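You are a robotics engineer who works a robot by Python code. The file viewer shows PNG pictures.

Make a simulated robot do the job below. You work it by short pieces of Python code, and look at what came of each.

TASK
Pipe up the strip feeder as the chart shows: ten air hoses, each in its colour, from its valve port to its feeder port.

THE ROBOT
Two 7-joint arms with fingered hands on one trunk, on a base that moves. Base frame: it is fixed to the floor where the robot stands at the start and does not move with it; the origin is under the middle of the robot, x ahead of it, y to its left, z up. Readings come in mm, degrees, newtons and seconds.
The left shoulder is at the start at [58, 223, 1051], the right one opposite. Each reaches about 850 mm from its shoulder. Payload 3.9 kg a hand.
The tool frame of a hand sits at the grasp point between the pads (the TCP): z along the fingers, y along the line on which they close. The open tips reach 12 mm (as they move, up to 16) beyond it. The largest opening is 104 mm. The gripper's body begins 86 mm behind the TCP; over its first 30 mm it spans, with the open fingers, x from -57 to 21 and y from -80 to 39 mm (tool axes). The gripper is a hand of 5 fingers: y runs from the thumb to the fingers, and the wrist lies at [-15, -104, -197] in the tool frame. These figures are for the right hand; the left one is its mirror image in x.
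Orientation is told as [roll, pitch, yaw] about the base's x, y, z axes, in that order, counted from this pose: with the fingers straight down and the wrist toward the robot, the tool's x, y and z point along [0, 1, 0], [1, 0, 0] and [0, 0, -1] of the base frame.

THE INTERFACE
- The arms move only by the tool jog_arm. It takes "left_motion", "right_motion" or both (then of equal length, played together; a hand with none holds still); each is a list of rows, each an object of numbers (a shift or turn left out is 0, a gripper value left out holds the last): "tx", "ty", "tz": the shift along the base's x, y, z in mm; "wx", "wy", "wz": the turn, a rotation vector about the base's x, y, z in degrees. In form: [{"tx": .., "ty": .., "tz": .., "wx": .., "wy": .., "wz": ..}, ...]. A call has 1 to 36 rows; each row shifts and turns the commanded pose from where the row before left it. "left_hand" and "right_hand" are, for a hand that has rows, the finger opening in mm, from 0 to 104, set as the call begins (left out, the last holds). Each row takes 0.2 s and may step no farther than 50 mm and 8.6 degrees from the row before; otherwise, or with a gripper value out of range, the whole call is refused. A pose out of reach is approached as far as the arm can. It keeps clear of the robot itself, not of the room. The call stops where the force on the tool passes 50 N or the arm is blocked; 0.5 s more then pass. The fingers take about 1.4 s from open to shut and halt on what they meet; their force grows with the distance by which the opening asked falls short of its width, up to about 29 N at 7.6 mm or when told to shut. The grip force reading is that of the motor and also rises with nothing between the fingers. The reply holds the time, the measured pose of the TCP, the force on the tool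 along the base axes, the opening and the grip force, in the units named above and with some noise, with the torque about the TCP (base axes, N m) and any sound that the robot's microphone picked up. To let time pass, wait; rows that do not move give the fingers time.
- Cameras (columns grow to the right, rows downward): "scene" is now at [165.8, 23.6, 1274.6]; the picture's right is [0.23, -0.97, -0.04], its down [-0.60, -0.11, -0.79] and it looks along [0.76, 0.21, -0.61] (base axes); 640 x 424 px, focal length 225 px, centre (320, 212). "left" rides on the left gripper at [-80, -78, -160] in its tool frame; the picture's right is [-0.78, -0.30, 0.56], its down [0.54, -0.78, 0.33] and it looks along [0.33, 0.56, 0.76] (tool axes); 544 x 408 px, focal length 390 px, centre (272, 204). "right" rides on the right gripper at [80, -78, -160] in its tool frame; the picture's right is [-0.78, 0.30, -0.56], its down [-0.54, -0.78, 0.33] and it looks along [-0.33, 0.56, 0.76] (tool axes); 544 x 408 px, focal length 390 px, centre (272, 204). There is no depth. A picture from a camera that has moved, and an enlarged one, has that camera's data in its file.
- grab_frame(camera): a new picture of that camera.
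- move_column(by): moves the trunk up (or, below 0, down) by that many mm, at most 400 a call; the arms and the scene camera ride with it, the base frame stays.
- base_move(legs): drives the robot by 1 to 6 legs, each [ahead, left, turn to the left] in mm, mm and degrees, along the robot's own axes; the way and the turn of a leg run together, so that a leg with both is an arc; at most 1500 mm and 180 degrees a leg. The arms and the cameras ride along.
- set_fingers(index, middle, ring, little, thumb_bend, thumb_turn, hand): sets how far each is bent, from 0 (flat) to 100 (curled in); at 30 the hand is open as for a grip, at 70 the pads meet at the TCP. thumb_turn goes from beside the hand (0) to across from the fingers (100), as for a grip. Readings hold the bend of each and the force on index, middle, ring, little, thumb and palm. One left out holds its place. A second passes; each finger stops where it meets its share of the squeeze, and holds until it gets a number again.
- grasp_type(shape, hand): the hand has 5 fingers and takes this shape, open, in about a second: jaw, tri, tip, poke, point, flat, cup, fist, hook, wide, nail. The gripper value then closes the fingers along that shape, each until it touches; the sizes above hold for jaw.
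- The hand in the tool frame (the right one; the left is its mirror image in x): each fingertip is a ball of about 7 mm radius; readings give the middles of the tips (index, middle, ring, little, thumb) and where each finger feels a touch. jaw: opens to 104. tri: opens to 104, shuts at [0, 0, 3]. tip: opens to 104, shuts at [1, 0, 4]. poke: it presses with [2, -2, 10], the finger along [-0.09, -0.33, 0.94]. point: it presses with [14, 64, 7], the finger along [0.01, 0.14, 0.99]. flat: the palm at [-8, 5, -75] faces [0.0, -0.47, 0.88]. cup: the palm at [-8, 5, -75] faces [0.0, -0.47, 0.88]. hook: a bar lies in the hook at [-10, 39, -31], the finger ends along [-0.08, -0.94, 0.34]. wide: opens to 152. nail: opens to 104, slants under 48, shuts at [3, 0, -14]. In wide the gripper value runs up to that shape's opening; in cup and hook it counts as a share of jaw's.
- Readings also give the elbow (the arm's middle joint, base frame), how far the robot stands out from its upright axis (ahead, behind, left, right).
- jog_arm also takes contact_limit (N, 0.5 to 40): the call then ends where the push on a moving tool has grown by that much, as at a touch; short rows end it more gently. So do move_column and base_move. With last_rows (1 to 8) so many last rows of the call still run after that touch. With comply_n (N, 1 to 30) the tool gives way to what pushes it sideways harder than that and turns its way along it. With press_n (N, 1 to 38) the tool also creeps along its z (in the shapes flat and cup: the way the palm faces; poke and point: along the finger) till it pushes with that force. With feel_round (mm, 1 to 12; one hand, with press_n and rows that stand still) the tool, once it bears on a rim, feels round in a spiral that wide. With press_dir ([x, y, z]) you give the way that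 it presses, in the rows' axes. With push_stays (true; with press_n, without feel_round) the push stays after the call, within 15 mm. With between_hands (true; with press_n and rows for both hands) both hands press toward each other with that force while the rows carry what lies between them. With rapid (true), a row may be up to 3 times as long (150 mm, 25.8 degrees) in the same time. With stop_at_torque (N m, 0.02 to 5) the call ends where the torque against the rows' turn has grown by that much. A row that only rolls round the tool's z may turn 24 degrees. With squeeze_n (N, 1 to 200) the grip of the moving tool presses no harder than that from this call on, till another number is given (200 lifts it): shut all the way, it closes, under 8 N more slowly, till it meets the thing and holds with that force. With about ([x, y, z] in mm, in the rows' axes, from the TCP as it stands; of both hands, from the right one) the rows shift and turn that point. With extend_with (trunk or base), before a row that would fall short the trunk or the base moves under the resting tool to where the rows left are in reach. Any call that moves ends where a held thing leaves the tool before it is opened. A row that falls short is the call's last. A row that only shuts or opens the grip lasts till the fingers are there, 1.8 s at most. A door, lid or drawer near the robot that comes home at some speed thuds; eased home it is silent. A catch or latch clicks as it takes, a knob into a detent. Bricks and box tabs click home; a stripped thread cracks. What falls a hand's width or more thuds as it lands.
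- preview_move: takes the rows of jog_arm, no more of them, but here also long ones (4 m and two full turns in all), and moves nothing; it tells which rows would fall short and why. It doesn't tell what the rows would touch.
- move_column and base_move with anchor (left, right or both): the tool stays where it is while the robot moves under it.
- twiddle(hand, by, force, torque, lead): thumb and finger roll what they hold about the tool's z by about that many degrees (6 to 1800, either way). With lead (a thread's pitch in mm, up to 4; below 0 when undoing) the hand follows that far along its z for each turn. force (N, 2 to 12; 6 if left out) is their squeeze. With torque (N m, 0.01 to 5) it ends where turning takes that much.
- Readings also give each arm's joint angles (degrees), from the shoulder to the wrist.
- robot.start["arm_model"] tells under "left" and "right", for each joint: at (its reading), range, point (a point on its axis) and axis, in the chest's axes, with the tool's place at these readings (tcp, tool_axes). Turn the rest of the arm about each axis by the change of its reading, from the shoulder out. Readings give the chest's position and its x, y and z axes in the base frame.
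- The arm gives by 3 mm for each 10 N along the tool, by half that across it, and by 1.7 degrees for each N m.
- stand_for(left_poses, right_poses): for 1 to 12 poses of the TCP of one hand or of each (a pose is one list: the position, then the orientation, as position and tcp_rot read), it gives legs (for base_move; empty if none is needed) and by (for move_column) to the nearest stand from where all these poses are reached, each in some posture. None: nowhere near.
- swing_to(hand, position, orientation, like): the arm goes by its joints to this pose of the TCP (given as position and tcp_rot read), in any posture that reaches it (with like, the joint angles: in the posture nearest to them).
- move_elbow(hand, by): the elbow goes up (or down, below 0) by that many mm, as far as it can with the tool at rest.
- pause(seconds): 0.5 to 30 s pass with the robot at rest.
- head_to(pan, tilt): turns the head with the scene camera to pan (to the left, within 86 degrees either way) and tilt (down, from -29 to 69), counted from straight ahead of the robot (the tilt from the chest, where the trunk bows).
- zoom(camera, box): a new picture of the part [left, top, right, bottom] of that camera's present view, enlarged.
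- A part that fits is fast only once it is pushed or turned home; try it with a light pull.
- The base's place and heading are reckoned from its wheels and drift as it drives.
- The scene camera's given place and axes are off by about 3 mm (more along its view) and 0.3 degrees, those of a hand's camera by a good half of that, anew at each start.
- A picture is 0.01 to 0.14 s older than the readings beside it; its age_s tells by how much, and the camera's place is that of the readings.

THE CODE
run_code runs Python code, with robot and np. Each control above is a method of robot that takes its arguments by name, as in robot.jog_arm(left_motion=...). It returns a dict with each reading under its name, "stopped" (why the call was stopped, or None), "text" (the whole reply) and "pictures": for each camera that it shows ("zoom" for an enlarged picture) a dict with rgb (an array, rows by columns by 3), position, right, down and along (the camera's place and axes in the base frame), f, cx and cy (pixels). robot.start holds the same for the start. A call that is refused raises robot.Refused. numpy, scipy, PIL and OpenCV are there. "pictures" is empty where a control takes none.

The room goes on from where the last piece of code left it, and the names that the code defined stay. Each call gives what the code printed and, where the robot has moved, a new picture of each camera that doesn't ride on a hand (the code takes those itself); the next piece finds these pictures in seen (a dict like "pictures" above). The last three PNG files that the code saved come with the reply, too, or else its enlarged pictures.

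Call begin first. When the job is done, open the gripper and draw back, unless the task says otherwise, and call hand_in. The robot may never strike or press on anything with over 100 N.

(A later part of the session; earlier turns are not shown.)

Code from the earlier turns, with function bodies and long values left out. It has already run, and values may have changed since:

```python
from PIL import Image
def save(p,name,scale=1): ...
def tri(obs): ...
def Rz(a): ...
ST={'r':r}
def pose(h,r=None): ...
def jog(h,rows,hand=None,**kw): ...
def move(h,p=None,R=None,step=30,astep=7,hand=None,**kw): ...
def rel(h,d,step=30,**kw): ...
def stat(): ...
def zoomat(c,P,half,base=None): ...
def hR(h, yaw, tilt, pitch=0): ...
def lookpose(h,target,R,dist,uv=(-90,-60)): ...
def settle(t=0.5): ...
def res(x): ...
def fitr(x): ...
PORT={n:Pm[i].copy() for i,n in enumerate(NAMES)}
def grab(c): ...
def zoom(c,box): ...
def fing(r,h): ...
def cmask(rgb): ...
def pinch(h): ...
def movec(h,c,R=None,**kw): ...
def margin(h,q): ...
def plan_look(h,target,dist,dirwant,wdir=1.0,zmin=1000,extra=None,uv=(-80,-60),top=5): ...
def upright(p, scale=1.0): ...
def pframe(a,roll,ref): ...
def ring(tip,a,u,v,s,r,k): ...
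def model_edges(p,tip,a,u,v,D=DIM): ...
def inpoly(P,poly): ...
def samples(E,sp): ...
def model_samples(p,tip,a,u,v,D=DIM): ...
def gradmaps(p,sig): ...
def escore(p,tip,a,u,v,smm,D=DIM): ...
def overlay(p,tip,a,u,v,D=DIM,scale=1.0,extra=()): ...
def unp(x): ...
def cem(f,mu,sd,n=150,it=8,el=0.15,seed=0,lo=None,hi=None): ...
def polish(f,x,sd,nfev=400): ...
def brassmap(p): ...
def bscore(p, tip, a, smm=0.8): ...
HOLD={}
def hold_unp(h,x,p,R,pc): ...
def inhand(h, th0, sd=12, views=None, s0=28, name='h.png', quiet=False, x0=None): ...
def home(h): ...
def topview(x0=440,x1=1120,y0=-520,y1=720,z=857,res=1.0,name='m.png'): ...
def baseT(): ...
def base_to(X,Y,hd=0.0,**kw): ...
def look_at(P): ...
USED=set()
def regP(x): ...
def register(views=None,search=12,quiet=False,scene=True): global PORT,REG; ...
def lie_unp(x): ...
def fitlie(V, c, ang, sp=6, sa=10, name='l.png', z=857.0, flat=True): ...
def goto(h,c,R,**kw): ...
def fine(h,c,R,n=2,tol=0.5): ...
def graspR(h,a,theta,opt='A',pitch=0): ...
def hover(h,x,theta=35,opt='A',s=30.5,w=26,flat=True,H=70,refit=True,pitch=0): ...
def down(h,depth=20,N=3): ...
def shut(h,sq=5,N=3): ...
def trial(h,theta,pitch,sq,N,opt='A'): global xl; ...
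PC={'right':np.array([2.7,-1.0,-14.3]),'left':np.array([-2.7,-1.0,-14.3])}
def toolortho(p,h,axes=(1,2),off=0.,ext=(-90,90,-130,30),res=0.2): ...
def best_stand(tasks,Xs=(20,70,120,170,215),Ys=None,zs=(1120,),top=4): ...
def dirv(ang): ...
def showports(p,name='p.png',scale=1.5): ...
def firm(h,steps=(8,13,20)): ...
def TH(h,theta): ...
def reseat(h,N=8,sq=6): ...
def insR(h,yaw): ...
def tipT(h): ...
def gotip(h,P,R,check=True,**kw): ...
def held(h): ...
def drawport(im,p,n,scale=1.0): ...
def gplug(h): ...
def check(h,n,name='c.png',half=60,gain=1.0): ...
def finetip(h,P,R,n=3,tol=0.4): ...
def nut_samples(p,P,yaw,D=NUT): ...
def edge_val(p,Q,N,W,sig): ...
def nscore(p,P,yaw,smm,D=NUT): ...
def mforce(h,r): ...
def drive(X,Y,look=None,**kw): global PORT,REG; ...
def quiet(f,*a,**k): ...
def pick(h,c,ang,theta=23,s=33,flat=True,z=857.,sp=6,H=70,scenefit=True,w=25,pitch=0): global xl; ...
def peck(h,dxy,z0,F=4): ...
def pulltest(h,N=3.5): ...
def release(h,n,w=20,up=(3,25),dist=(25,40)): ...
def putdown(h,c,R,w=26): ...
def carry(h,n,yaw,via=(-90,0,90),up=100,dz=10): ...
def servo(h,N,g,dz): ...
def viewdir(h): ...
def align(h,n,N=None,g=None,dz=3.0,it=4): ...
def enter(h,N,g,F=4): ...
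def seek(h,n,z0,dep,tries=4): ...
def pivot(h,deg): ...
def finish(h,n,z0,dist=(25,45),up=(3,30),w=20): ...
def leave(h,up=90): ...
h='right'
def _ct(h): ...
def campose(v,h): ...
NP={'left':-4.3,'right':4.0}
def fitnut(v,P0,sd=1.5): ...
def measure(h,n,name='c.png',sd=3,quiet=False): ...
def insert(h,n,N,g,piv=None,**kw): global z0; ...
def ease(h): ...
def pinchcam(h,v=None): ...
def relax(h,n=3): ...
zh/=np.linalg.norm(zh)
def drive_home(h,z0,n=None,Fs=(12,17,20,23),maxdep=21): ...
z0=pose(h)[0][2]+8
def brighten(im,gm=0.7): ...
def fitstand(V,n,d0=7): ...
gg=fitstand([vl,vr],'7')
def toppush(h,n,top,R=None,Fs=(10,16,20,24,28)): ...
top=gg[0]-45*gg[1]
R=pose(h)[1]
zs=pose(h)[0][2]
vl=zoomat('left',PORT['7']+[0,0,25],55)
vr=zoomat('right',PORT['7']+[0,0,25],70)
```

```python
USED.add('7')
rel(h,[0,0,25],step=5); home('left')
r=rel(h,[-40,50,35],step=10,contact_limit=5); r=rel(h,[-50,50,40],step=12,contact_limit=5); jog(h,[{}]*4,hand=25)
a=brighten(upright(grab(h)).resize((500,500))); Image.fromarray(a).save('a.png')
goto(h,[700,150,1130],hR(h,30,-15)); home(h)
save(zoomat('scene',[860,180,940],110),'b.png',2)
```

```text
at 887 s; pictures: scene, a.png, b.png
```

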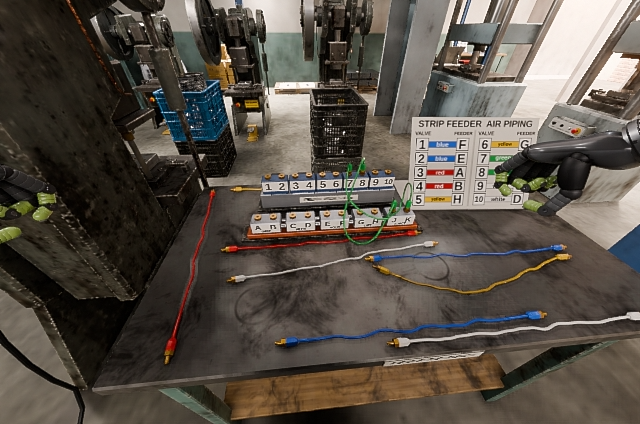

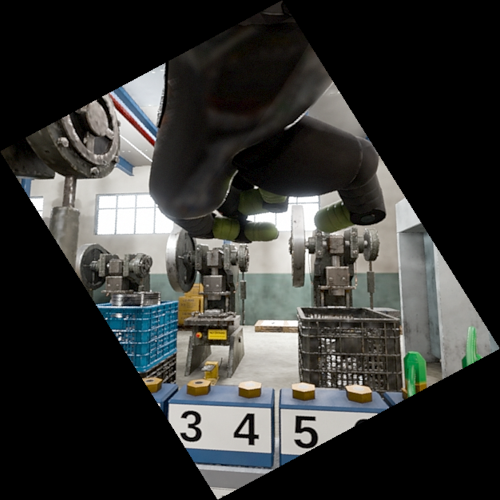

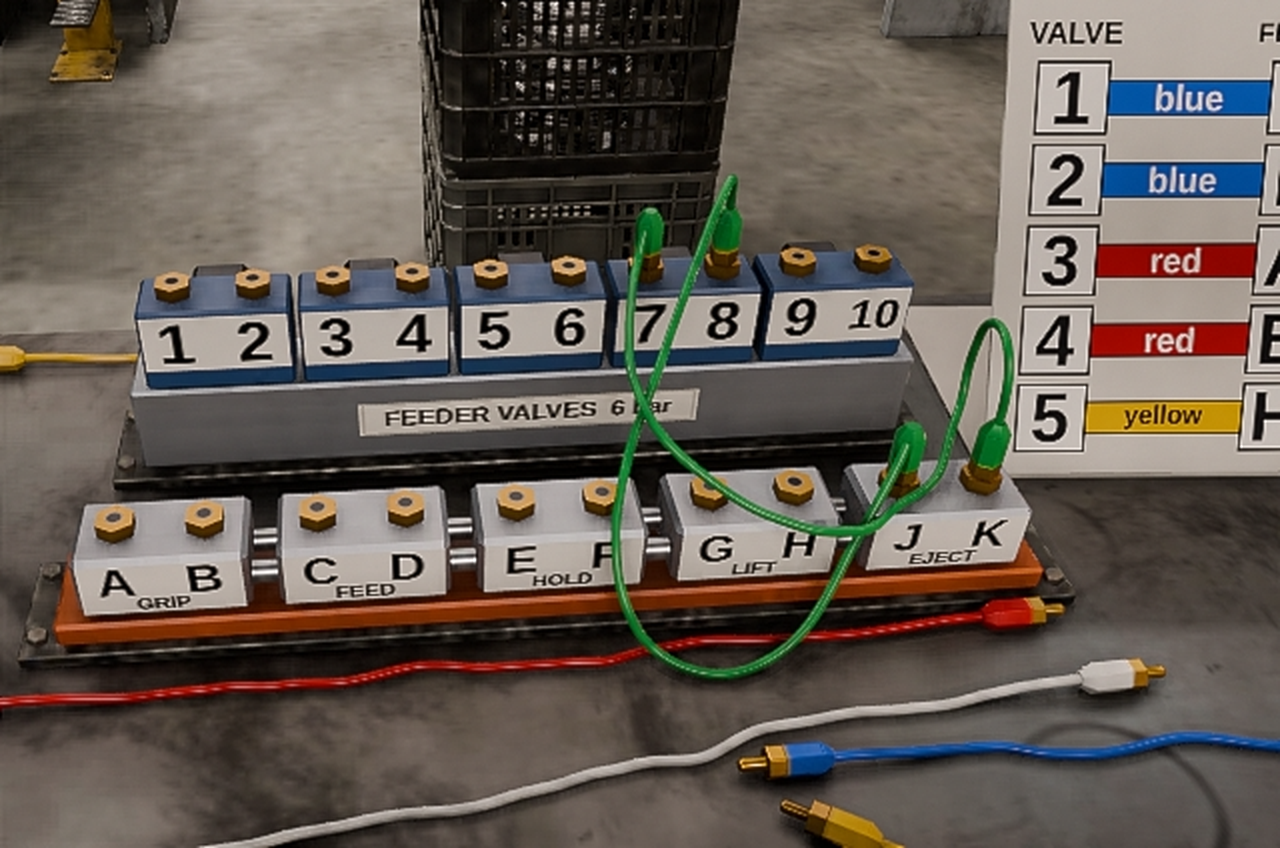

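```python
drive(150,250)
Zs=zoomat('scene',[840,100,930],70)
R=hR('right',10,10); p=lookpose('right',[830,90,920],R,400,uv=(-60,-40)); print(p); move('right',p,R); settle(1)
Zr=zoomat('right',[850,100,930],200)
save(Zs,'a.png',1.5); save(Zr,'b.png',2)
```

```text
base [147.  247.   -0.2]
register 19 [0.88, 5.07, -0.02, 0.35] rms 0.20
[ 685.1   17.1 1073.4]
at 893 s; pictures: scene, a.png, b.png
```

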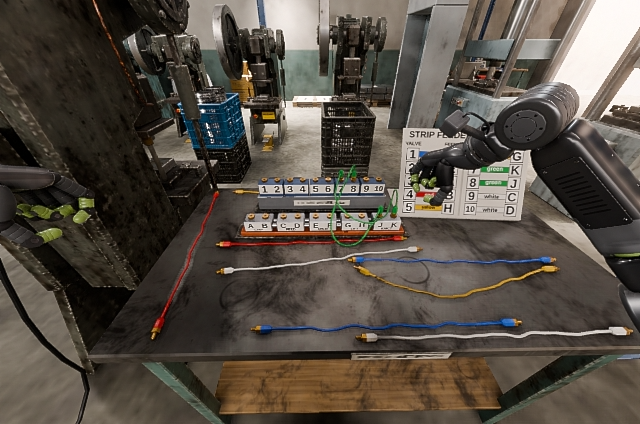

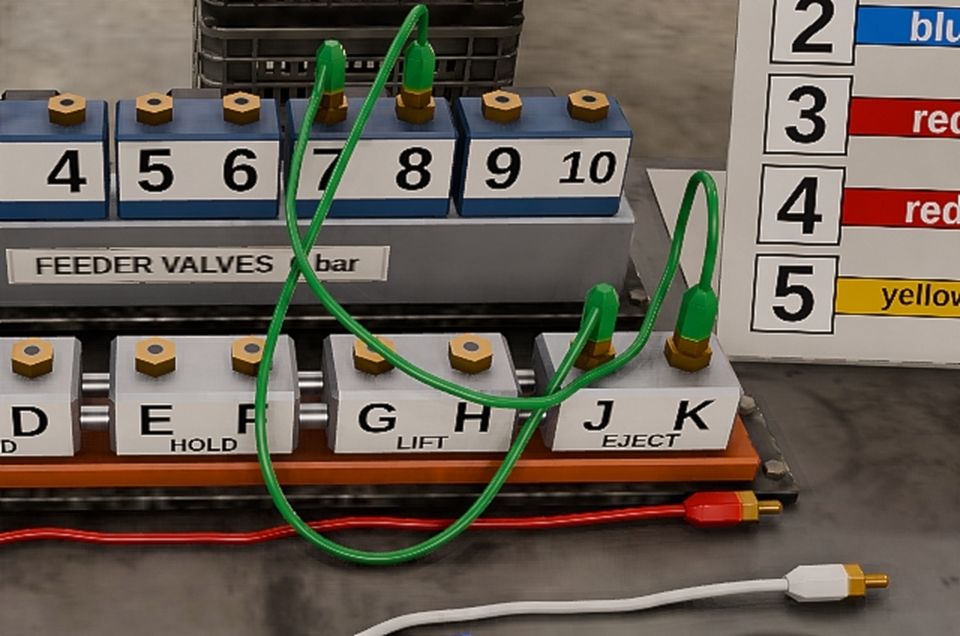

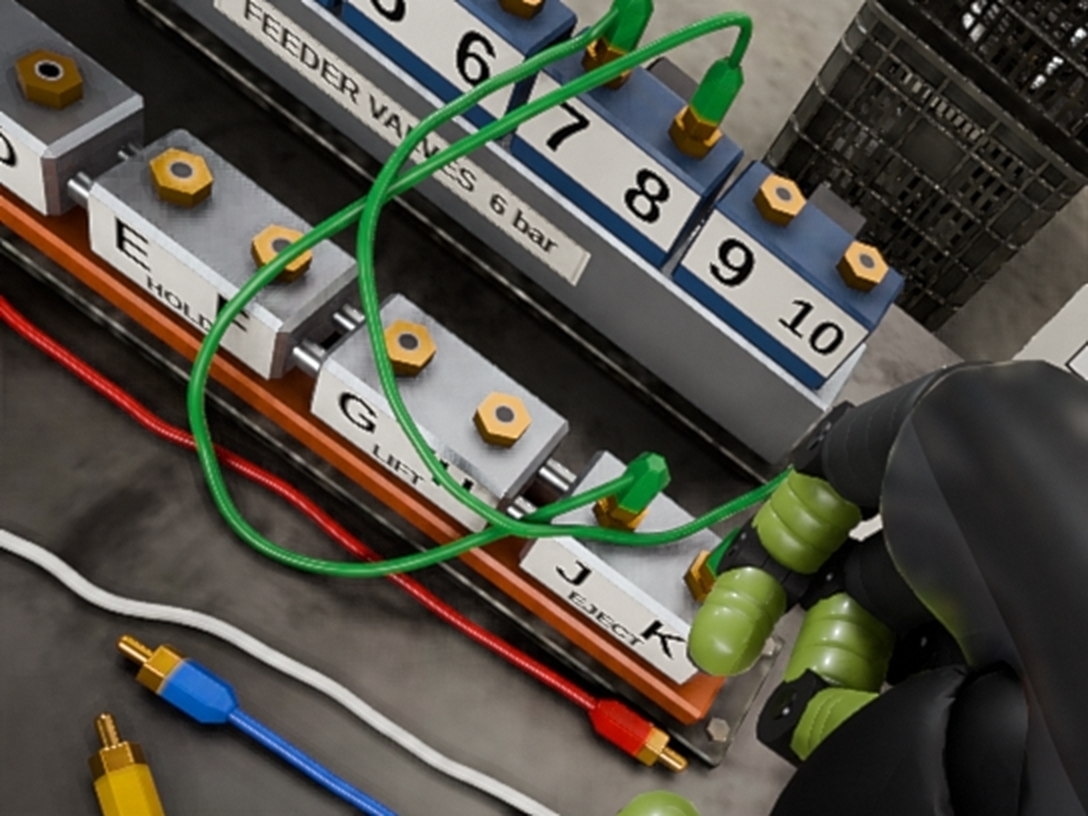

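```python
def dense(P,n=20):
    P=np.array(P,float); t=np.linspace(0,len(P)-1,(len(P)-1)*n+1); from scipy.interpolate import CubicSpline
    return CubicSpline(np.arange(len(P)),P)(t),t
def curve3d(va,A,sa,vb,B,sb):
    Bd,t=dense(B); out=[]
    for i,a in enumerate(A):
        best=None
        for b,tt in zip(Bd,t):
            if abs(tt/(len(B)-1)-i/(len(A)-1))>0.17: continue
            X,e=tri([(va,a[0]/sa,a[1]/sa),(vb,b[0]/sb,b[1]/sb)])
            if best is None or e[0]<best[1]: best=(X,e[0])
        out.append(np.r_[best[0],best[1]])
    return np.array(out)
print(curve3d(Zs,[(420,8),(370,110),(320,215),(285,295),(262,380),(265,460),(295,525),(345,553),(400,555),(460,520),(510,460),(555,385),(595,315)],1.5,Zr,[(745,20),(620,65),(500,130),(400,185),(300,245),(230,310),(197,390),(210,470),(260,545),(350,570),(440,555),(530,520),(630,485)],2))
print(curve3d(Zs,[(322,80),(295,170),(298,240),(330,305),(390,355),(460,392),(530,403),(590,378),(640,345),(675,260)],1.5,Zr,[(615,15),(520,70),(430,125),(380,190),(367,270),(385,380),(440,475),(510,525),(590,533),(680,535),(780,483)],2))
```

```text
[[ 964.6  118.  1022.6    1.1]
 [ 913.3  146.5  996.8    0.2]
 [ 880.1  170.7  960.6    0.2]
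 [ 851.5  187.9  936.     0.3]
 [ 815.4  199.5  915.     0.2]
 [ 791.4  199.1  889.5    0.3]
 [ 776.3  185.7  864.1    0.1]
 [ 764.8  164.4  858.     0.3]
 [ 759.5  140.8  861.2    0.2]
 [ 866.7   88.8  779.2    0. ]
 [ 817.7   82.4  864.3    0. ]
 [ 826.2   64.9  902.     0. ]
 [ 827.2   51.1  939.3    1.6]]
[[962.1 163.8 986.6   0.3]
 [908.2 180.3 967.5   0.2]
 [861.  182.2 959.4   0.1]
 [832.9 169.6 943.6   0.3]
 [809.  144.9 933.4   0. ]
 [796.1 115.1 922.6   0.3]
 [791.8  85.8 920.1   0.2]
 [805.   57.1 922.8   0.1]
 [891.6   4.5 874.4   0. ]
 [870.1   4.7 939.9   0.7]]
at 893 s; pictures: none, as the robot has not moved
```

```python
h='right'; R=hR(h,80,-35)
goto(h,[830,181,1060],R,hand=44); goto(h,[866,181,975],R,step=15,contact_limit=5); settle()
a=brighten(upright(zoomat(h,pinch(h),160)).resize((500,500)))
goto(h,[874,181,936],R,step=6,contact_limit=4); settle()
b=brighten(upright(zoomat(h,pinch(h),160)).resize((500,500)))
r=jog(h,[{}]*8,hand=0,squeeze_n=6); fing(r,h)
c=brighten(upright(zoomat(h,pinch(h),160)).resize((500,500)))
Image.fromarray(np.hstack([a,b,c])).save('a.png')
```

```text
w 0.0 F 6.0 ff [0.1, 0.0, 0.0, 0.1, 0.0, 0.1] tcp [885.6 178.6 926.1] f [ 0.3 -0.7  0.7]
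   idx [4.1, 3.3, -13.4] at [875.2 183.8 934.6]
   thb [1.8, -6.1, -14.7] at [874.7 174.4 937.1]
at 910 s; pictures: scene, a.png
```

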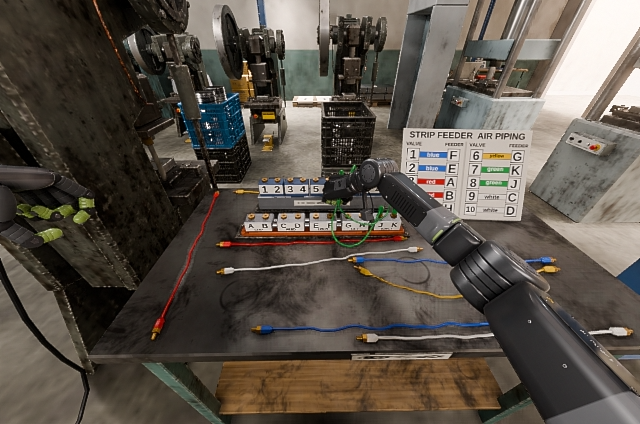

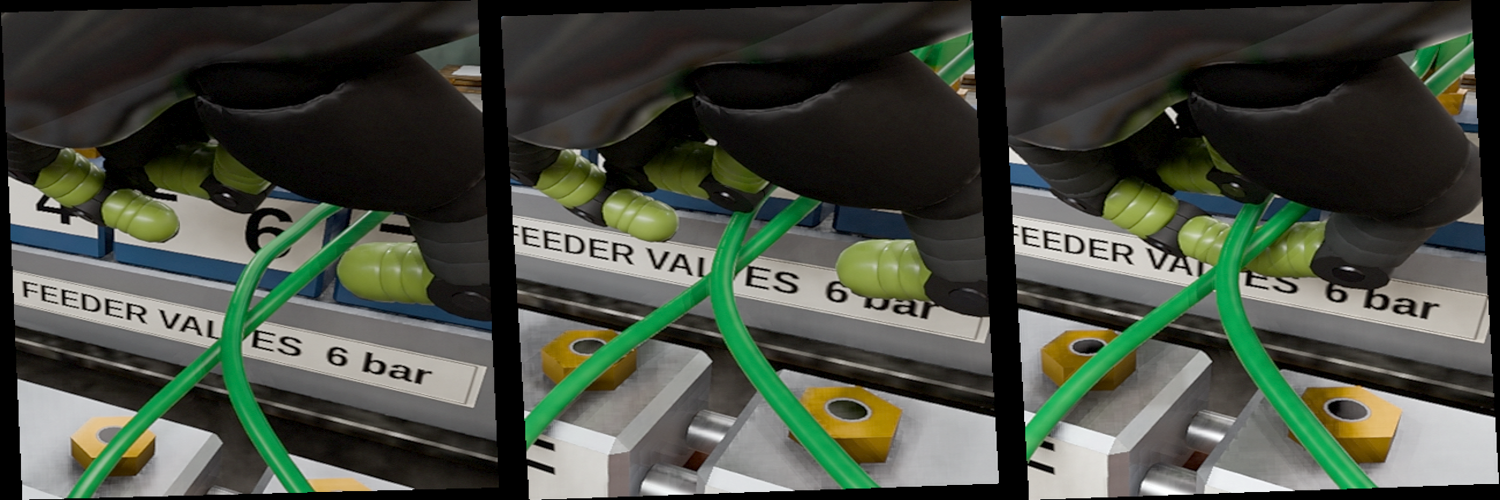

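```python
r=goto(h,[880,200,1050],R,step=8,contact_limit=3.5); settle(); a=zoomat('scene',[840,130,930],80)
r=goto(h,[895,255,1060],R,step=8,contact_limit=3.5); settle(); b=zoomat('scene',[840,130,930],80); print(pinch(h),mforce(h,ST['r']))
Image.fromarray(np.hstack([a['rgb'],b['rgb']])).save('a.png'); Image.fromarray(brighten(upright(grab(h)))).save('b.png')
```

```text
[ 896.3  254.5 1057.2] [ 1.2 -1.6 -1.2]
at 922 s; pictures: scene, a.png, b.png
```

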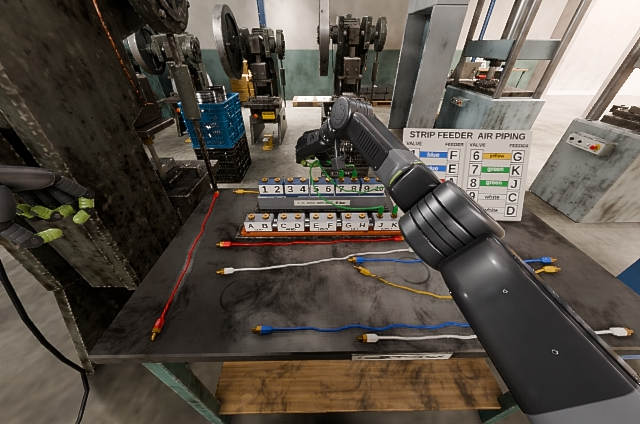

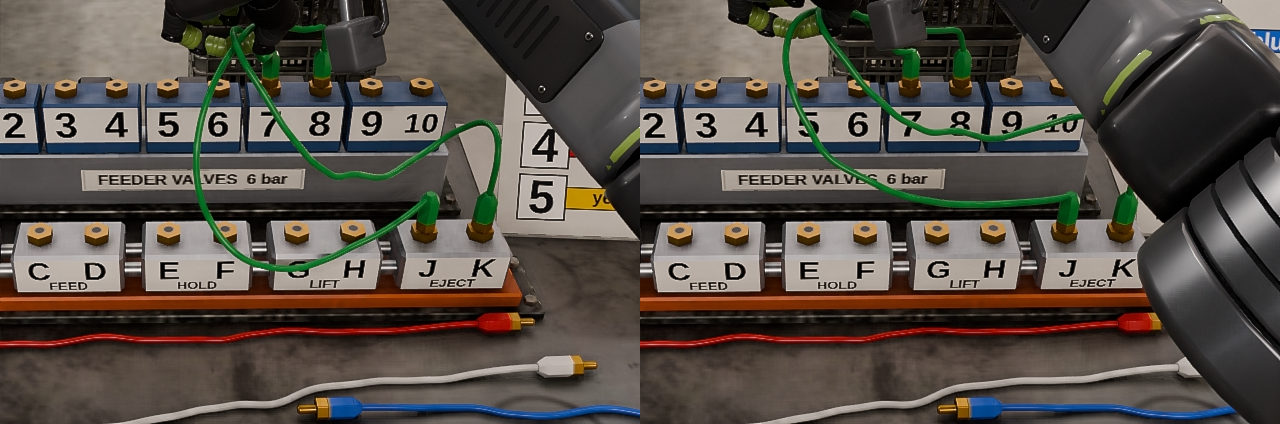

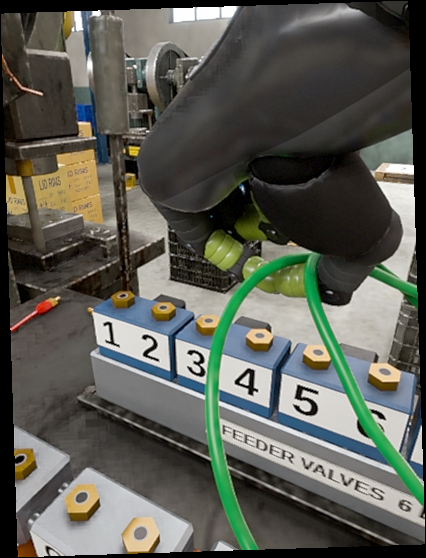

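```python
r=goto(h,[915,262,990],R,step=8,contact_limit=3.5); r=goto(h,[912,250,930],R,step=8,contact_limit=3.5); settle(); a=zoomat('scene',[840,130,930],80); print(pinch(h))
jog(h,[{}]*6,hand=46); r=rel(h,[-5,0,40],step=8,contact_limit=3.5); r=rel(h,[-30,10,90],step=12,contact_limit=3.5); settle(); b=zoomat('scene',[840,130,930],80)
Image.fromarray(np.hstack([a['rgb'],b['rgb']])).save('a.png')
```

```text
Traceback (most recent call last):
  File "code105", line 2, in <module>
    r=goto(h,[915,262,990],R,step=8,contact_limit=3.5); r=goto(h,[912,250,930],R,step=8,contact_limit=3.5); settle(); a=zoomat('scene',[840,130,930],80); print(pinch(h))
  File "code40", line 4, in goto
    if not o: raise RuntimeError(t)
              ^^^^^^^^^^^^^^^^^^^^^
RuntimeError: right hand would fall short: row 2 (row 2: the arm is stretched; short by 33.0 mm and 0.0 degrees; the last pose is in reach with the trunk moved by -50.0 mm; with extend_with the robot looks for a place from which the rows are in reach)
at 924 s; pictures: scene
```

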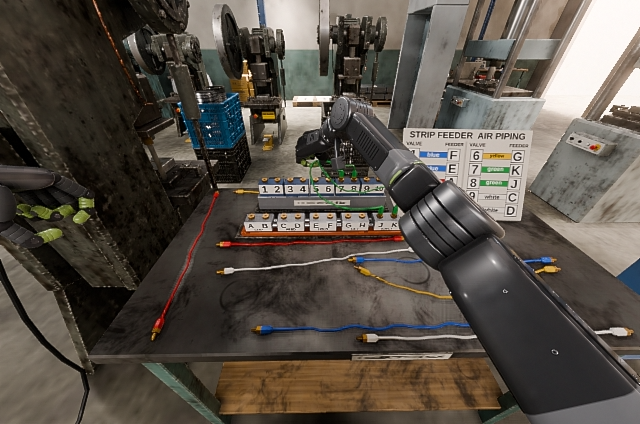

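```python
stat(); base_to(205,310,anchor='right'); stat()
R=hR(h,80,-40)
r=goto(h,[915,260,990],R,step=8,contact_limit=3.5); r=goto(h,[912,250,932],R,step=8,contact_limit=3.5); settle(); a=zoomat('scene',[840,130,930],80); print(pinch(h))
jog(h,[{}]*6,hand=46); r=rel(h,[-5,0,40],step=8,contact_limit=3.5); r=rel(h,[-30,10,90],step=12,contact_limit=3.5); settle(); b=zoomat('scene',[840,130,930],80)
Image.fromarray(np.hstack([a['rgb'],b['rgb']])).save('a.png')
```

```text
left [ 544.4  614.8 1109.7] y [ 99. -17.   0.] z [ -4. -26. -97.] w 20.7 F 0.1 q [108.  87. -67. 111. 105. -83.  24.] el [ 217.  797. 1129.]
right [ 906.8  253.7 1047.1] y [17. 99.  0.] z [ 57. -10. -82.] w 0.0 F 5.4 q [ 98.  -4. -53.  22.  74. -60. -72.] el [ 509.   66. 1144.]
base [147.1 247.1] -0.2 chest [ 148.6  250.9 1118.6] out [781.0, 401.0, 615.0, 282.0] t 921.4
base [207.3 314.3  -0.2]
left [ 600.8  676.  1109.3] y [ 99. -17.   0.] z [ -4. -26. -97.] w 20.7 F 0.0 q [108.  87. -67. 111. 105. -83.  24.] el [ 276.  857. 1129.]
right [ 904.8  252.  1048.2] y [17. 99.  0.] z [ 57. -10. -82.] w 0.0 F 6.1 q [ 91.  18. -59.  63.  75. -65. -53.] el [ 557.   -1. 1103.]
base [207.3 314.3] -0.2 chest [ 205.2  311.  1116.4] out [724.0, 401.0, 614.0, 388.0] t 929.2
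[911.9 249.2 932. ]
STOPPED: stopped in row 8 (right hand): the force on the tool changed by as much as was asked; the commanded pose now lies on the row's line, as far along as the tool got
at 946 s; pictures: scene, a.png
```

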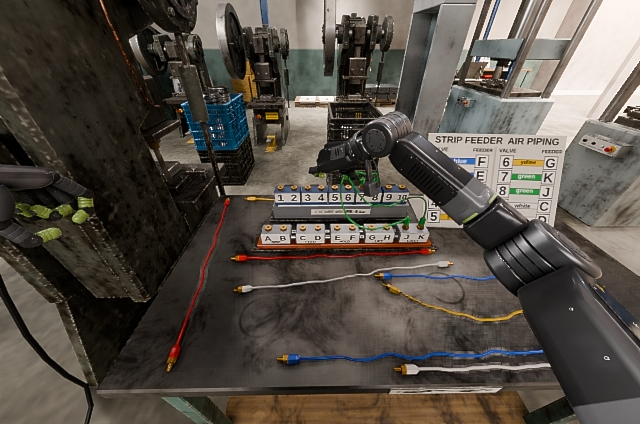

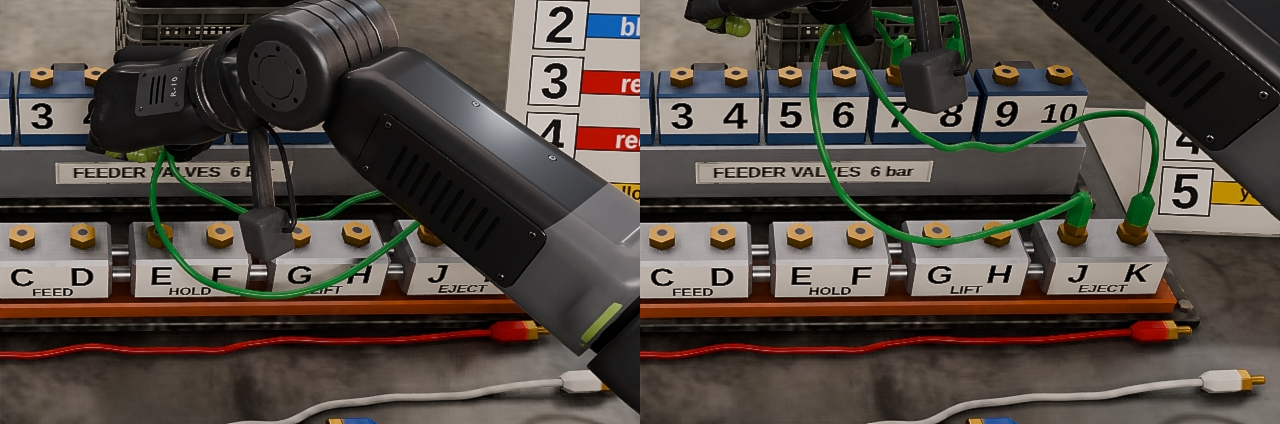

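```python
print(pinch(h)); jog(h,[{}]*6,hand=0,squeeze_n=6)
r=goto(h,[975,250,1065],R,step=8,contact_limit=5); settle(); a=zoomat('scene',[860,130,950],80); print(pinch(h))
r=goto(h,[960,250,1010],R,step=8,contact_limit=5); settle(); b=zoomat('scene',[860,130,950],80); print(pinch(h))
Image.fromarray(np.hstack([a['rgb'],b['rgb']])).save('a.png')
```

```text
[ 880.6  256.5 1052.9]
[ 975.1  250.5 1068.8]
[ 959.9  251.1 1009.9]
at 959 s; pictures: scene, a.png
```

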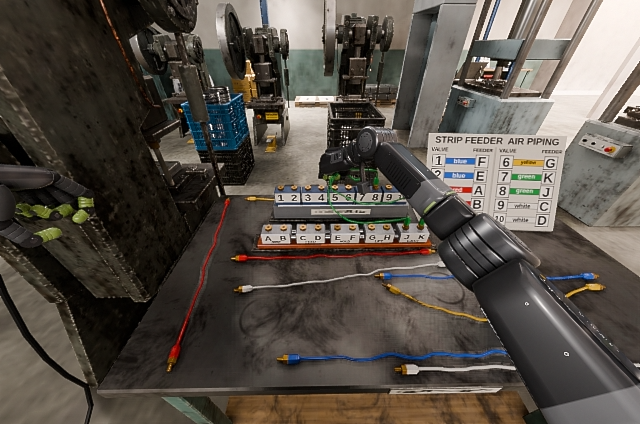

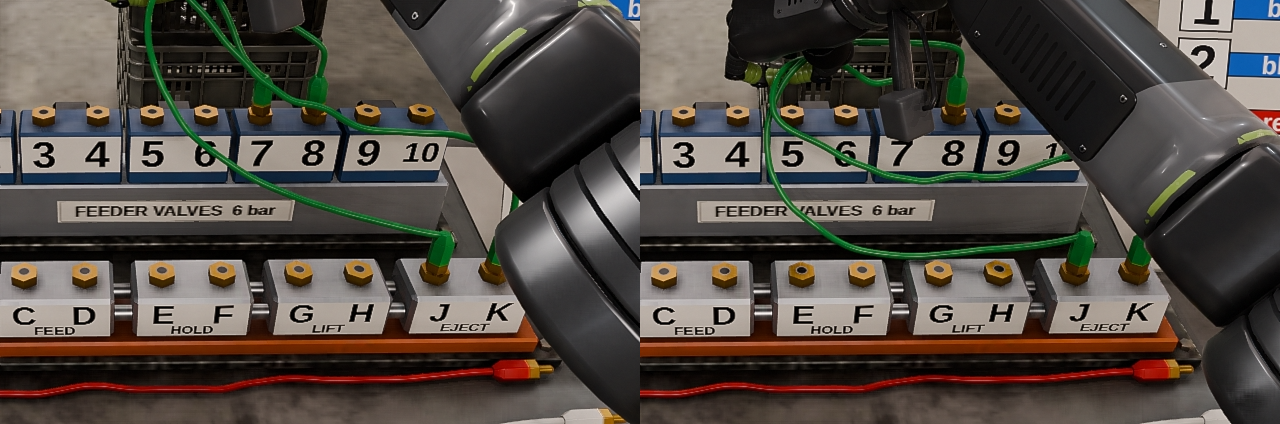

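```python
r=goto(h,[945,225,995],R,step=8,contact_limit=5); r=goto(h,[925,215,975],R,step=8,contact_limit=5); settle(); a=zoomat('scene',[860,130,950],80)
jog(h,[{}]*10,hand=85); settle(1); b=zoomat('scene',[860,130,950],80)
Image.fromarray(np.hstack([a['rgb'],b['rgb']])).save('a.png'); Image.fromarray(brighten(upright(grab(h)))).save('b.png')
```

```text
at 970 s; pictures: scene, a.png, b.png
```

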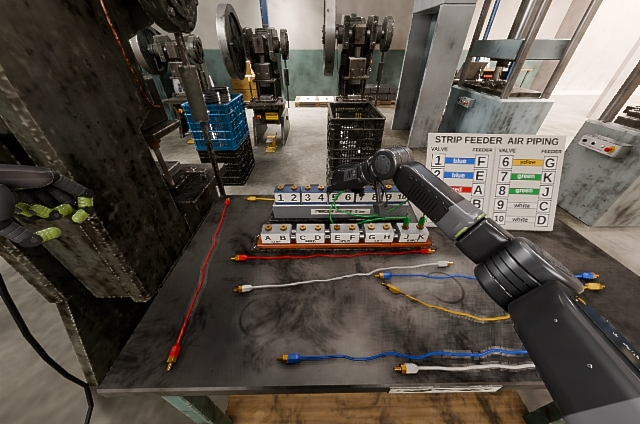

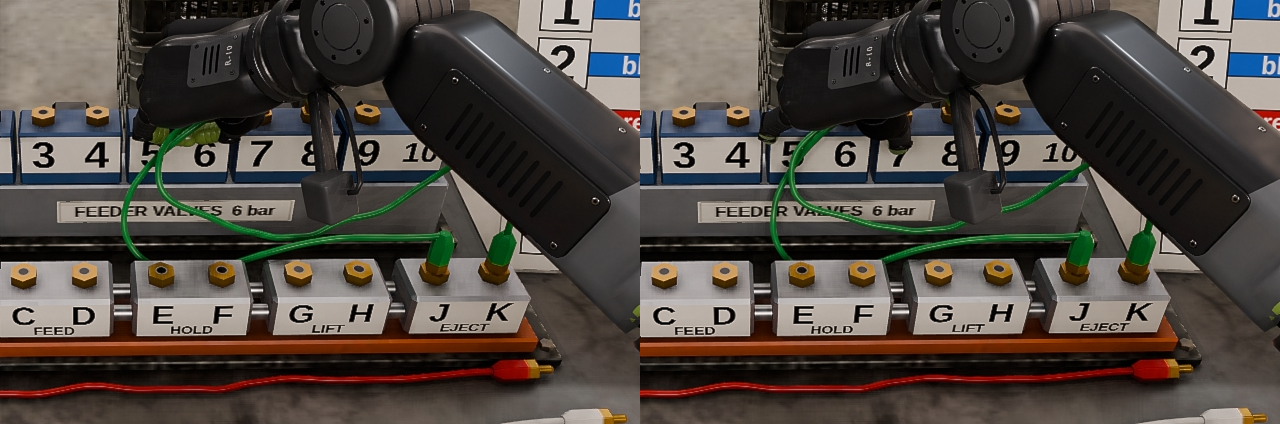

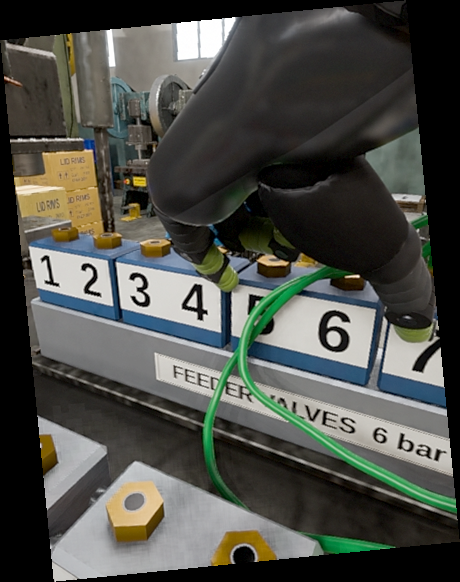

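```python
r=rel(h,[-20,10,60],step=8,contact_limit=5); r=rel(h,[-60,0,70],step=15,contact_limit=5); jog(h,[{}]*8,hand=25)
goto(h,[700,150,1130],hR(h,30,-15)); home(h); settle(); register(search=10)
save(zoomat('scene',[880,150,940],90),'b.png',1.5)
```

```text
register 18 [-0.07, 3.63, 0.01, 0.38] rms 0.07
at 986 s; pictures: scene, b.png
```

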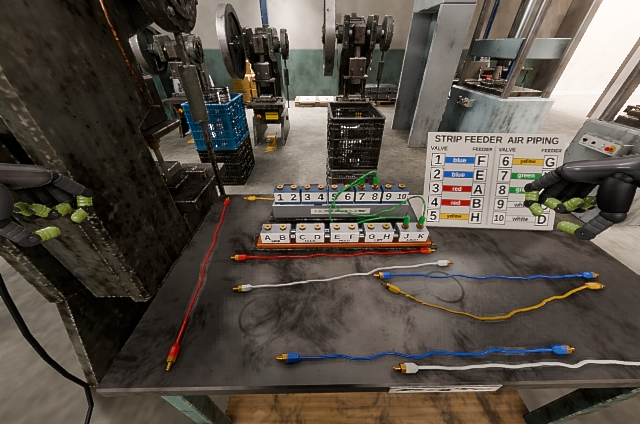

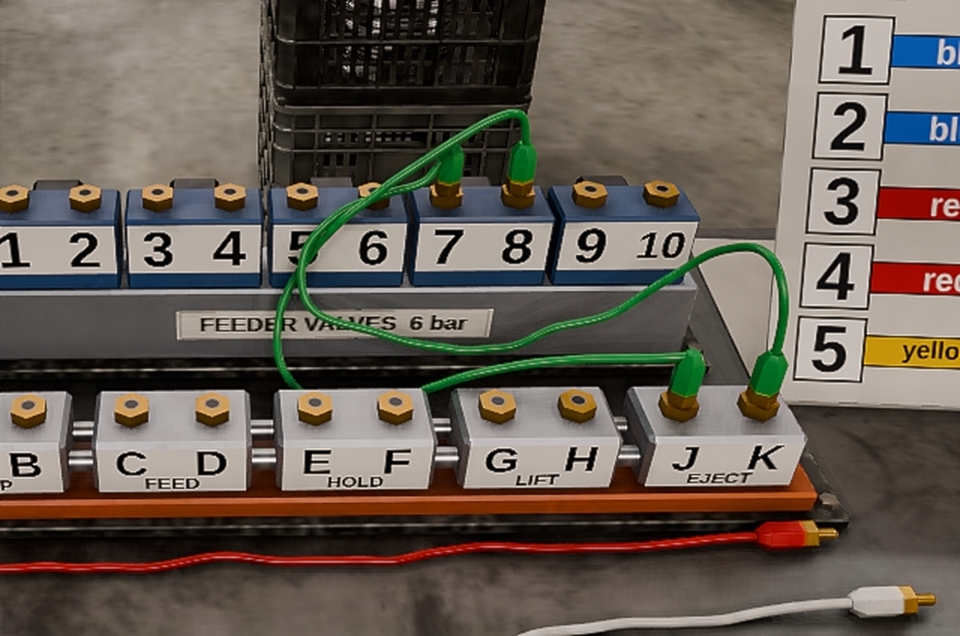

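```python
best_stand([('right',[667,115,857],graspR('right',dirv(52),25)),('right',[835,146,936],hR('right',75,-74))],Ys=range(150,500,50),top=2)
best_stand([('left',[969,201,990],hR('left',100,-74))],Ys=range(-100,300,50),Xs=(170,205),top=3)
drive(100,300,look=[750,150,880])
topview(x0=460,x1=900,y0=-480,y1=650)
```

```text
(46, 70, 450, 1120, [47, 46], [[53, 56, -50, 97, 38, -63, 84], [89, 42, -101, 61, 35, 6, -23]])
(45, 70, 400, 1120, [45, 49], [[54, 51, -51, 99, 33, -69, 89], [81, 40, -86, 64, 54, -4, -51]])
(39, 205, 100, 1120, [39], [[68, 17, -36, 54, 90, -42, -128]])
(38, 205, 50, 1120, [38], [[67, 19, -28, 53, 89, -49, -133]])
(37, 205, 150, 1120, [37], [[71, 14, -43, 53, 90, -36, -123]])
base [100.7 296.3   0.1]
register 20 [1.44, 5.7, -0.01, 0.41] rms 0.07
at 989 s; pictures: scene, m.png
```

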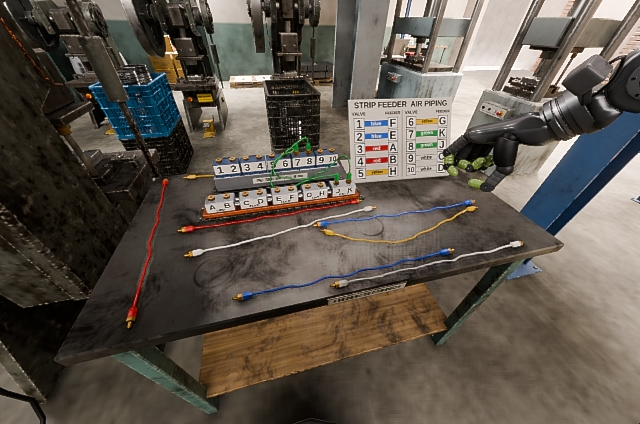

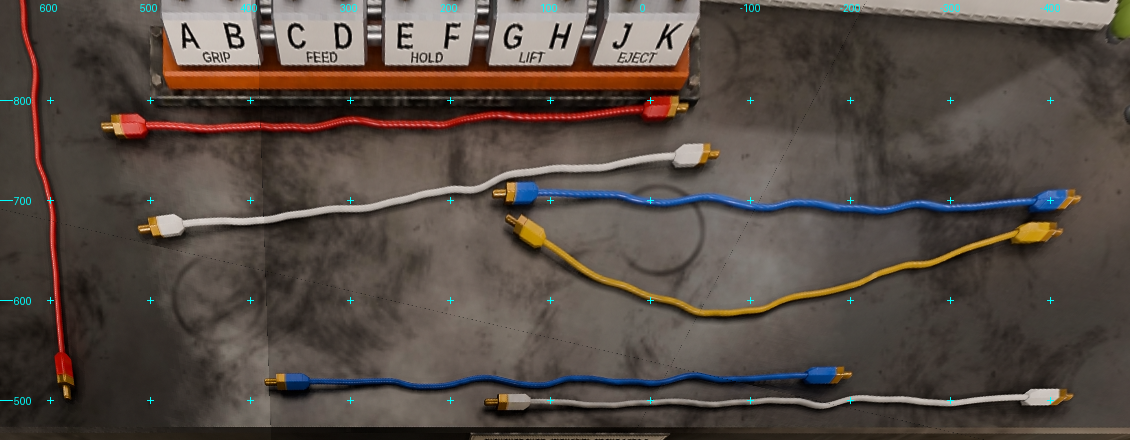

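```python
def inhand(h,th0,sd=12,views=None,s0=32,name='h.png',quiet=False,x0=None):
    p,R=pose(h); T=np.array(ST['r'][h+'_fingertips']); pc=0.5*((T[0]+T[4])/2+[0,0.3,0])+0.5*PC[h]
    at=np.array([np.cos(np.radians(th0)),0,np.sin(np.radians(th0))])
    V=[zoomat(h,p+R@(pc+at*10),75)]; p,R=campose(V[0],h)
    def pri(x): return 0.004*((x[1]/6)**2+((x[3]-0.8*NP[h])/1.6)**2+(x[4]/1.2)**2+((x[2]-s0)/6)**2+((x[0]-th0)/(3*sd))**2)
    def f1(x):
        g,_,_=hold_unp(h,x,p,R,pc); return -np.mean([escore(v,*g,0.7)+0.4*bscore(v,g[0],g[1]) for v in V])+2*pri(x)
    def f2(x,s):
        g,_,_=hold_unp(h,x,p,R,pc); return -np.mean([escore(v,*g,s) for v in V])+pri(x)
    if x0 is None: _,x=cem(f1,[th0,0,s0,0.8*NP[h],0,28],[sd,4,3,1.5,1,12],n=120,it=7)
    else: _,x=cem(f1,x0,[sd,3,2,1,0.7,5],n=90,it=6)
    c=[]
    for dr in ((0,20,40) if x0 is None else (0,)):
        y=x.copy(); y[5]+=dr; c.append(polish(lambda x:f2(x,0.45),y,[4,3,1,1,1,10],300))
    _,x=min(c,key=lambda t:t[0]); s,x=polish(lambda x:f2(x,0.2),x,[2,1,.4,.4,.4,4],350); x[5]=(x[5]+30)%60-30
    g,tt,at=hold_unp(h,x,p,R,pc); HOLD[h]=dict(x=x,tip=tt,a=at,score=-s,pc=pc)
    HOLD[h]['im']=overlay(V[0],*g)
    if name: Image.fromarray(HOLD[h]['im']).save(name)
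    if not quiet: print('inhand',h,'th,ph,s,n,y,roll',x,'score %.2f'%-s)
    return g
_pick=pick
def pick(*a,**k):
    import os
    o=_pick(*a,**k)
    ims=[np.array(Image.open(f).convert('RGB'))[:408] for f in ('l.png','h.png')]; os.remove('l.png'); os.remove('h.png')
    Image.fromarray(np.hstack(ims)).resize((816,306)).save('pk.png'); return o
h='right'; pick(h,[672,127],52,theta=25)
```

```text
lying [671.3 125.8  57.6 857.    0.3  -2.2] score 0.52
lying [668.8 126.4  57.3 857.1   0.3   3.1] score 0.58
w 25.4 F 0.0 ff [0.5, 0.0, 0.1, 0.1, 4.3, 0.0] tcp [666.  119.4 844.6] f [-0.4  0.6  5.1]
   idx [1.7, 20.6, -13.4] at [681.  104.8 857.6] touch [-2.6, 14.2, -6.9] d [-5.9  2.5 -7.8]
   thb [3.4, -21.6, -14.9] at [646.  128.5 859.4] touch [-1.7, -23.5, -7.7] d [-2.4 -0.3 -8.7]
w 9.2 F 8.6 ff [8.7, 0.0, 0.1, 0.0, 8.0, 0.0] tcp [664.8 119.6 865.2] f [ 0.3 -0.2  0.1]
   idx [2.7, 11.1, -13.3] at [672.4 111.1 878.5] touch [3.2, 7.5, -13.2] d [-2.8  2.4  0.1]
   thb [2.9, -13.9, -14.9] at [651.1 124.2 879.8] touch [3.4, -9.2, -13.2] d [ 4.6 -1.6 -1.3]
inhand right th,ph,s,n,y,roll [24.3 -1.3 31.3  3.8 -1.1 25.5] score 0.57
at 1007 s; pictures: scene, pk.png
```

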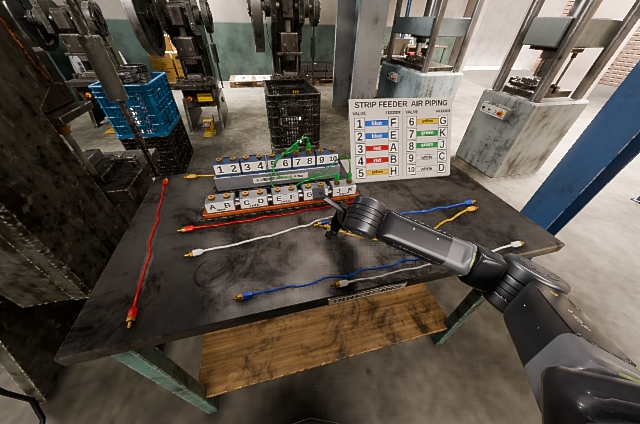

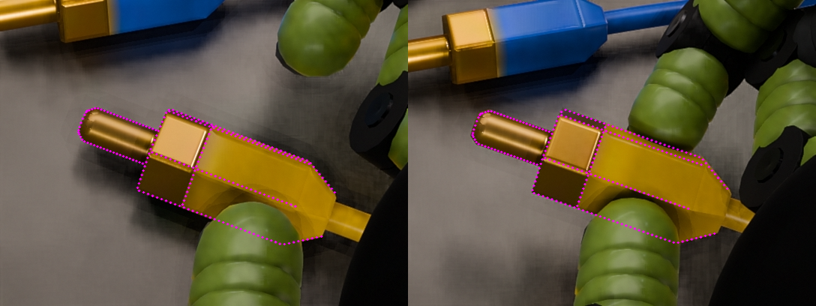

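```python
goto(h,[600,230,910],hR(h,-10,24),step=12); goto(h,[570,370,920],hR(h,10,24),step=12); goto(h,[620,300,1000],hR(h,20,0),step=15)
N,g=carry(h,'G',72); okk,N,g=align(h,'G',N,g); print(okk)
save(zoomat('scene',[750,0,900],110),'b.png',1.3)
```

```text
hold [19.9  0.4 31.3  4.4 -1.2 25.7] sc 0.56 | nut-PORT [ 0.4 -1.7  0.6] sc 0.53 | tip-nut [-0.   2.3  9.6] axis [ 0.8 -0. ]
hold [18.6  0.9 31.6  4.3 -1.3 25.8] sc 0.55 | nut-PORT [ 0.1 -1.8 -1.1] sc 0.53 | tip-nut [-0.3  0.9  2.9] axis [-0.4  0.9]
hold [18.4  1.  31.6  4.5 -1.2 26.2] sc 0.56 | nut-PORT [-0.1 -0.7 -1.1] sc 0.54 | tip-nut [0.2 0.1 2.5] axis [-0.6  1. ]
True
at 1029 s; pictures: scene, c.png, b.png
```

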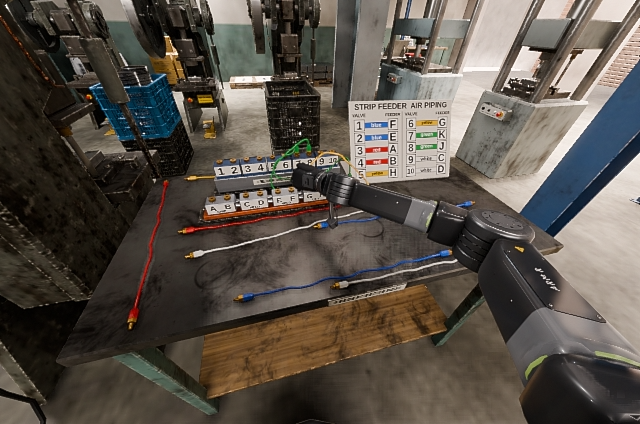

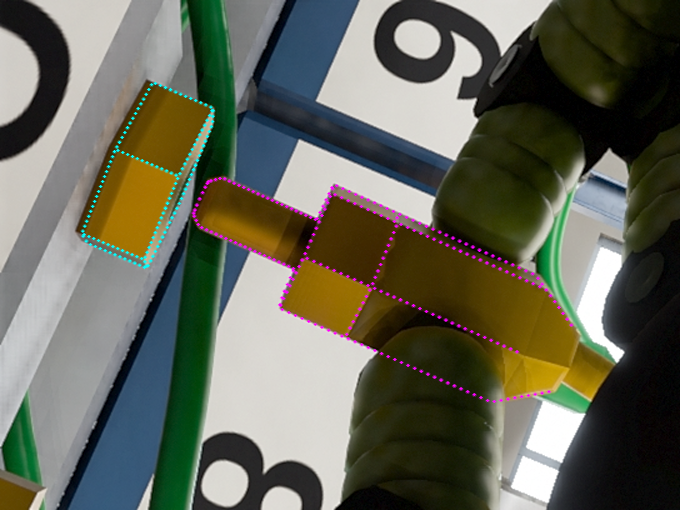

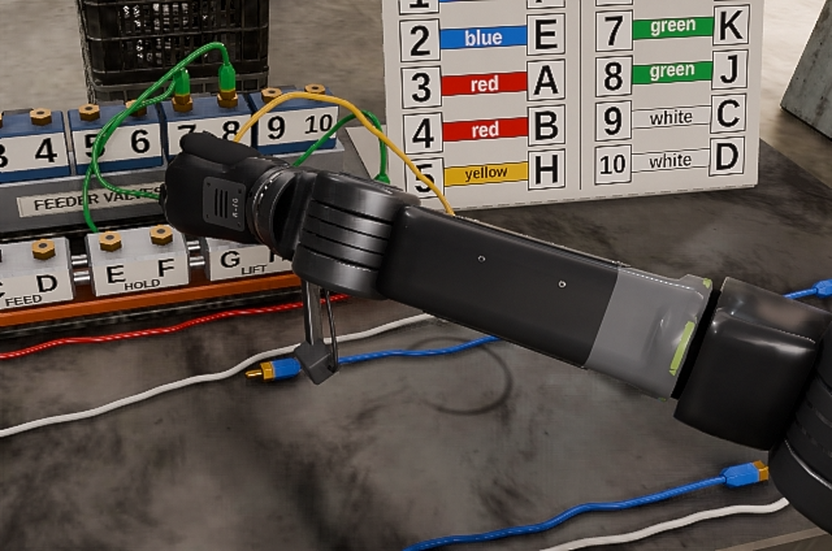

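```python
def finish(h,n,z0,dist=(25,45),up=(3,30),w=20):
    snap=drive_home(h,z0,Fs=(12,17,19),maxdep=20)
    if not snap: print('NO SNAP'); ease(h); measure(h,n); return False
    okp=pulltest(h); v1=zoomat(h,PORT[n]+[0,0,15],70)
    if not okp: print('PULL FAILED'); save(v1,'a.png'); return False
    release(h,n,dist=dist,up=up,w=w)
    a=np.array(upright(grab(h)).resize((520,520)))[56:464]
    Image.fromarray(brighten(np.hstack([v1['rgb'],a]))).resize((798,306)).save('c.png'); return True
def plug_in(h,n,N,g,piv=None,**kw):
    global z0
    z0,dep=enter(h,N,g)
    if not seek(h,n,z0,dep): print('NOT IN'); return False
    th=HOLD[h]['x'][0]; th=th if h=='right' else 180-th
    if piv is None: piv=16-th if th<11 else 0
    if piv:
        jog(h,[{}]*10,press_n=7,press_dir=[0,0,-1]); pivot(h,piv)
    return finish(h,n,z0,**kw)
print(plug_in(h,'G',N,g))
```

```text
enter depth 0.6 [-0.2  0.   3.2] [17.0, 0.0, 0.0, 0.1, 16.5, 0.1]
hold [15.5  1.5 30.4  4.9 -2.1 32.1] sc 0.56 | nut-PORT [ 0.5 -1.8 -0.2] sc 0.52 | tip-nut [-0.3 -0.8 -0. ] axis [-3.1  2.4]
peck [0.6 0.8] depth 9.8 [-0.8 -0.2  1.3]
hold [20.4  0.3 28.4  4.1 -0.8 45. ] sc 0.16 | nut-PORT [ 0.6 -1.4  0.3] sc 0.38 | tip-nut [ 0.8  0.6 -7.2] axis [ 1.  -0.3]
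push 12 depth 13.4 [-1.2  0.2 11.9] 30.3 29.6
push 17 depth 13.6 [-0.6  1.3 16.6] 30.6 31.7
push 19 depth 15.2 [-0.8  3.1 18.1] 31.5 33.5
NO SNAP
eased [-1.2 -0.5  0.9]
hold [17.7 -0.6 25.8  5.1 -1.6 38.2] sc 0.29 | nut-PORT [ 0.6 -2.  -1.3] sc 0.44 | tip-nut [ 0.5 -1.3 -8.3] axis [-1.9 -0.4]
False
at 1055 s; pictures: scene, c.png
```

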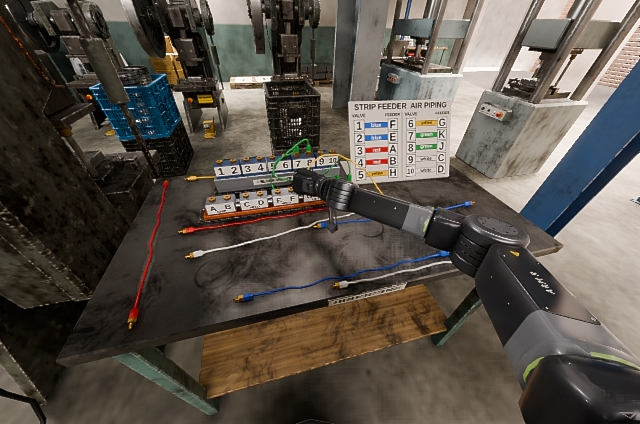

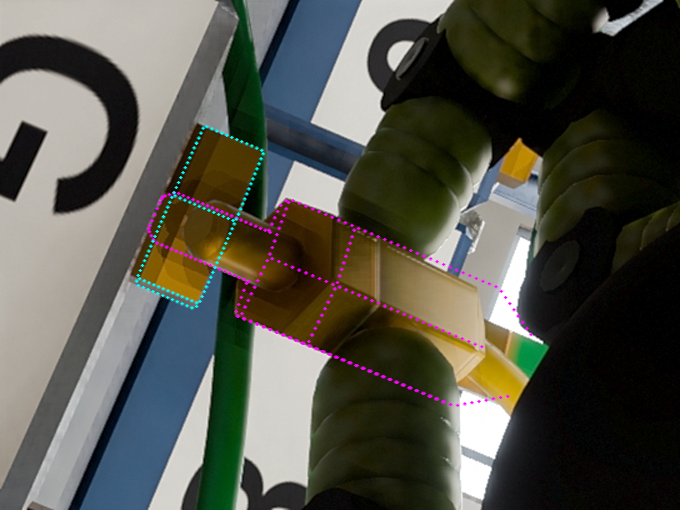

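```python
rel(h,[0,0,40],step=8); c=pinch(h); goto(h,c+[-100,30,40],pose(h)[1],step=15)
goto(h,[640,250,980],hR(h,15,-15),step=15,astep=5); settle()
g=inhand(h,-22,sd=12,s0=30)
```

```text
inhand right th,ph,s,n,y,roll [ -8.5 -11.4  25.2   5.9  -1.4 -21.3] score 0.53
at 1062 s; pictures: scene, h.png
```

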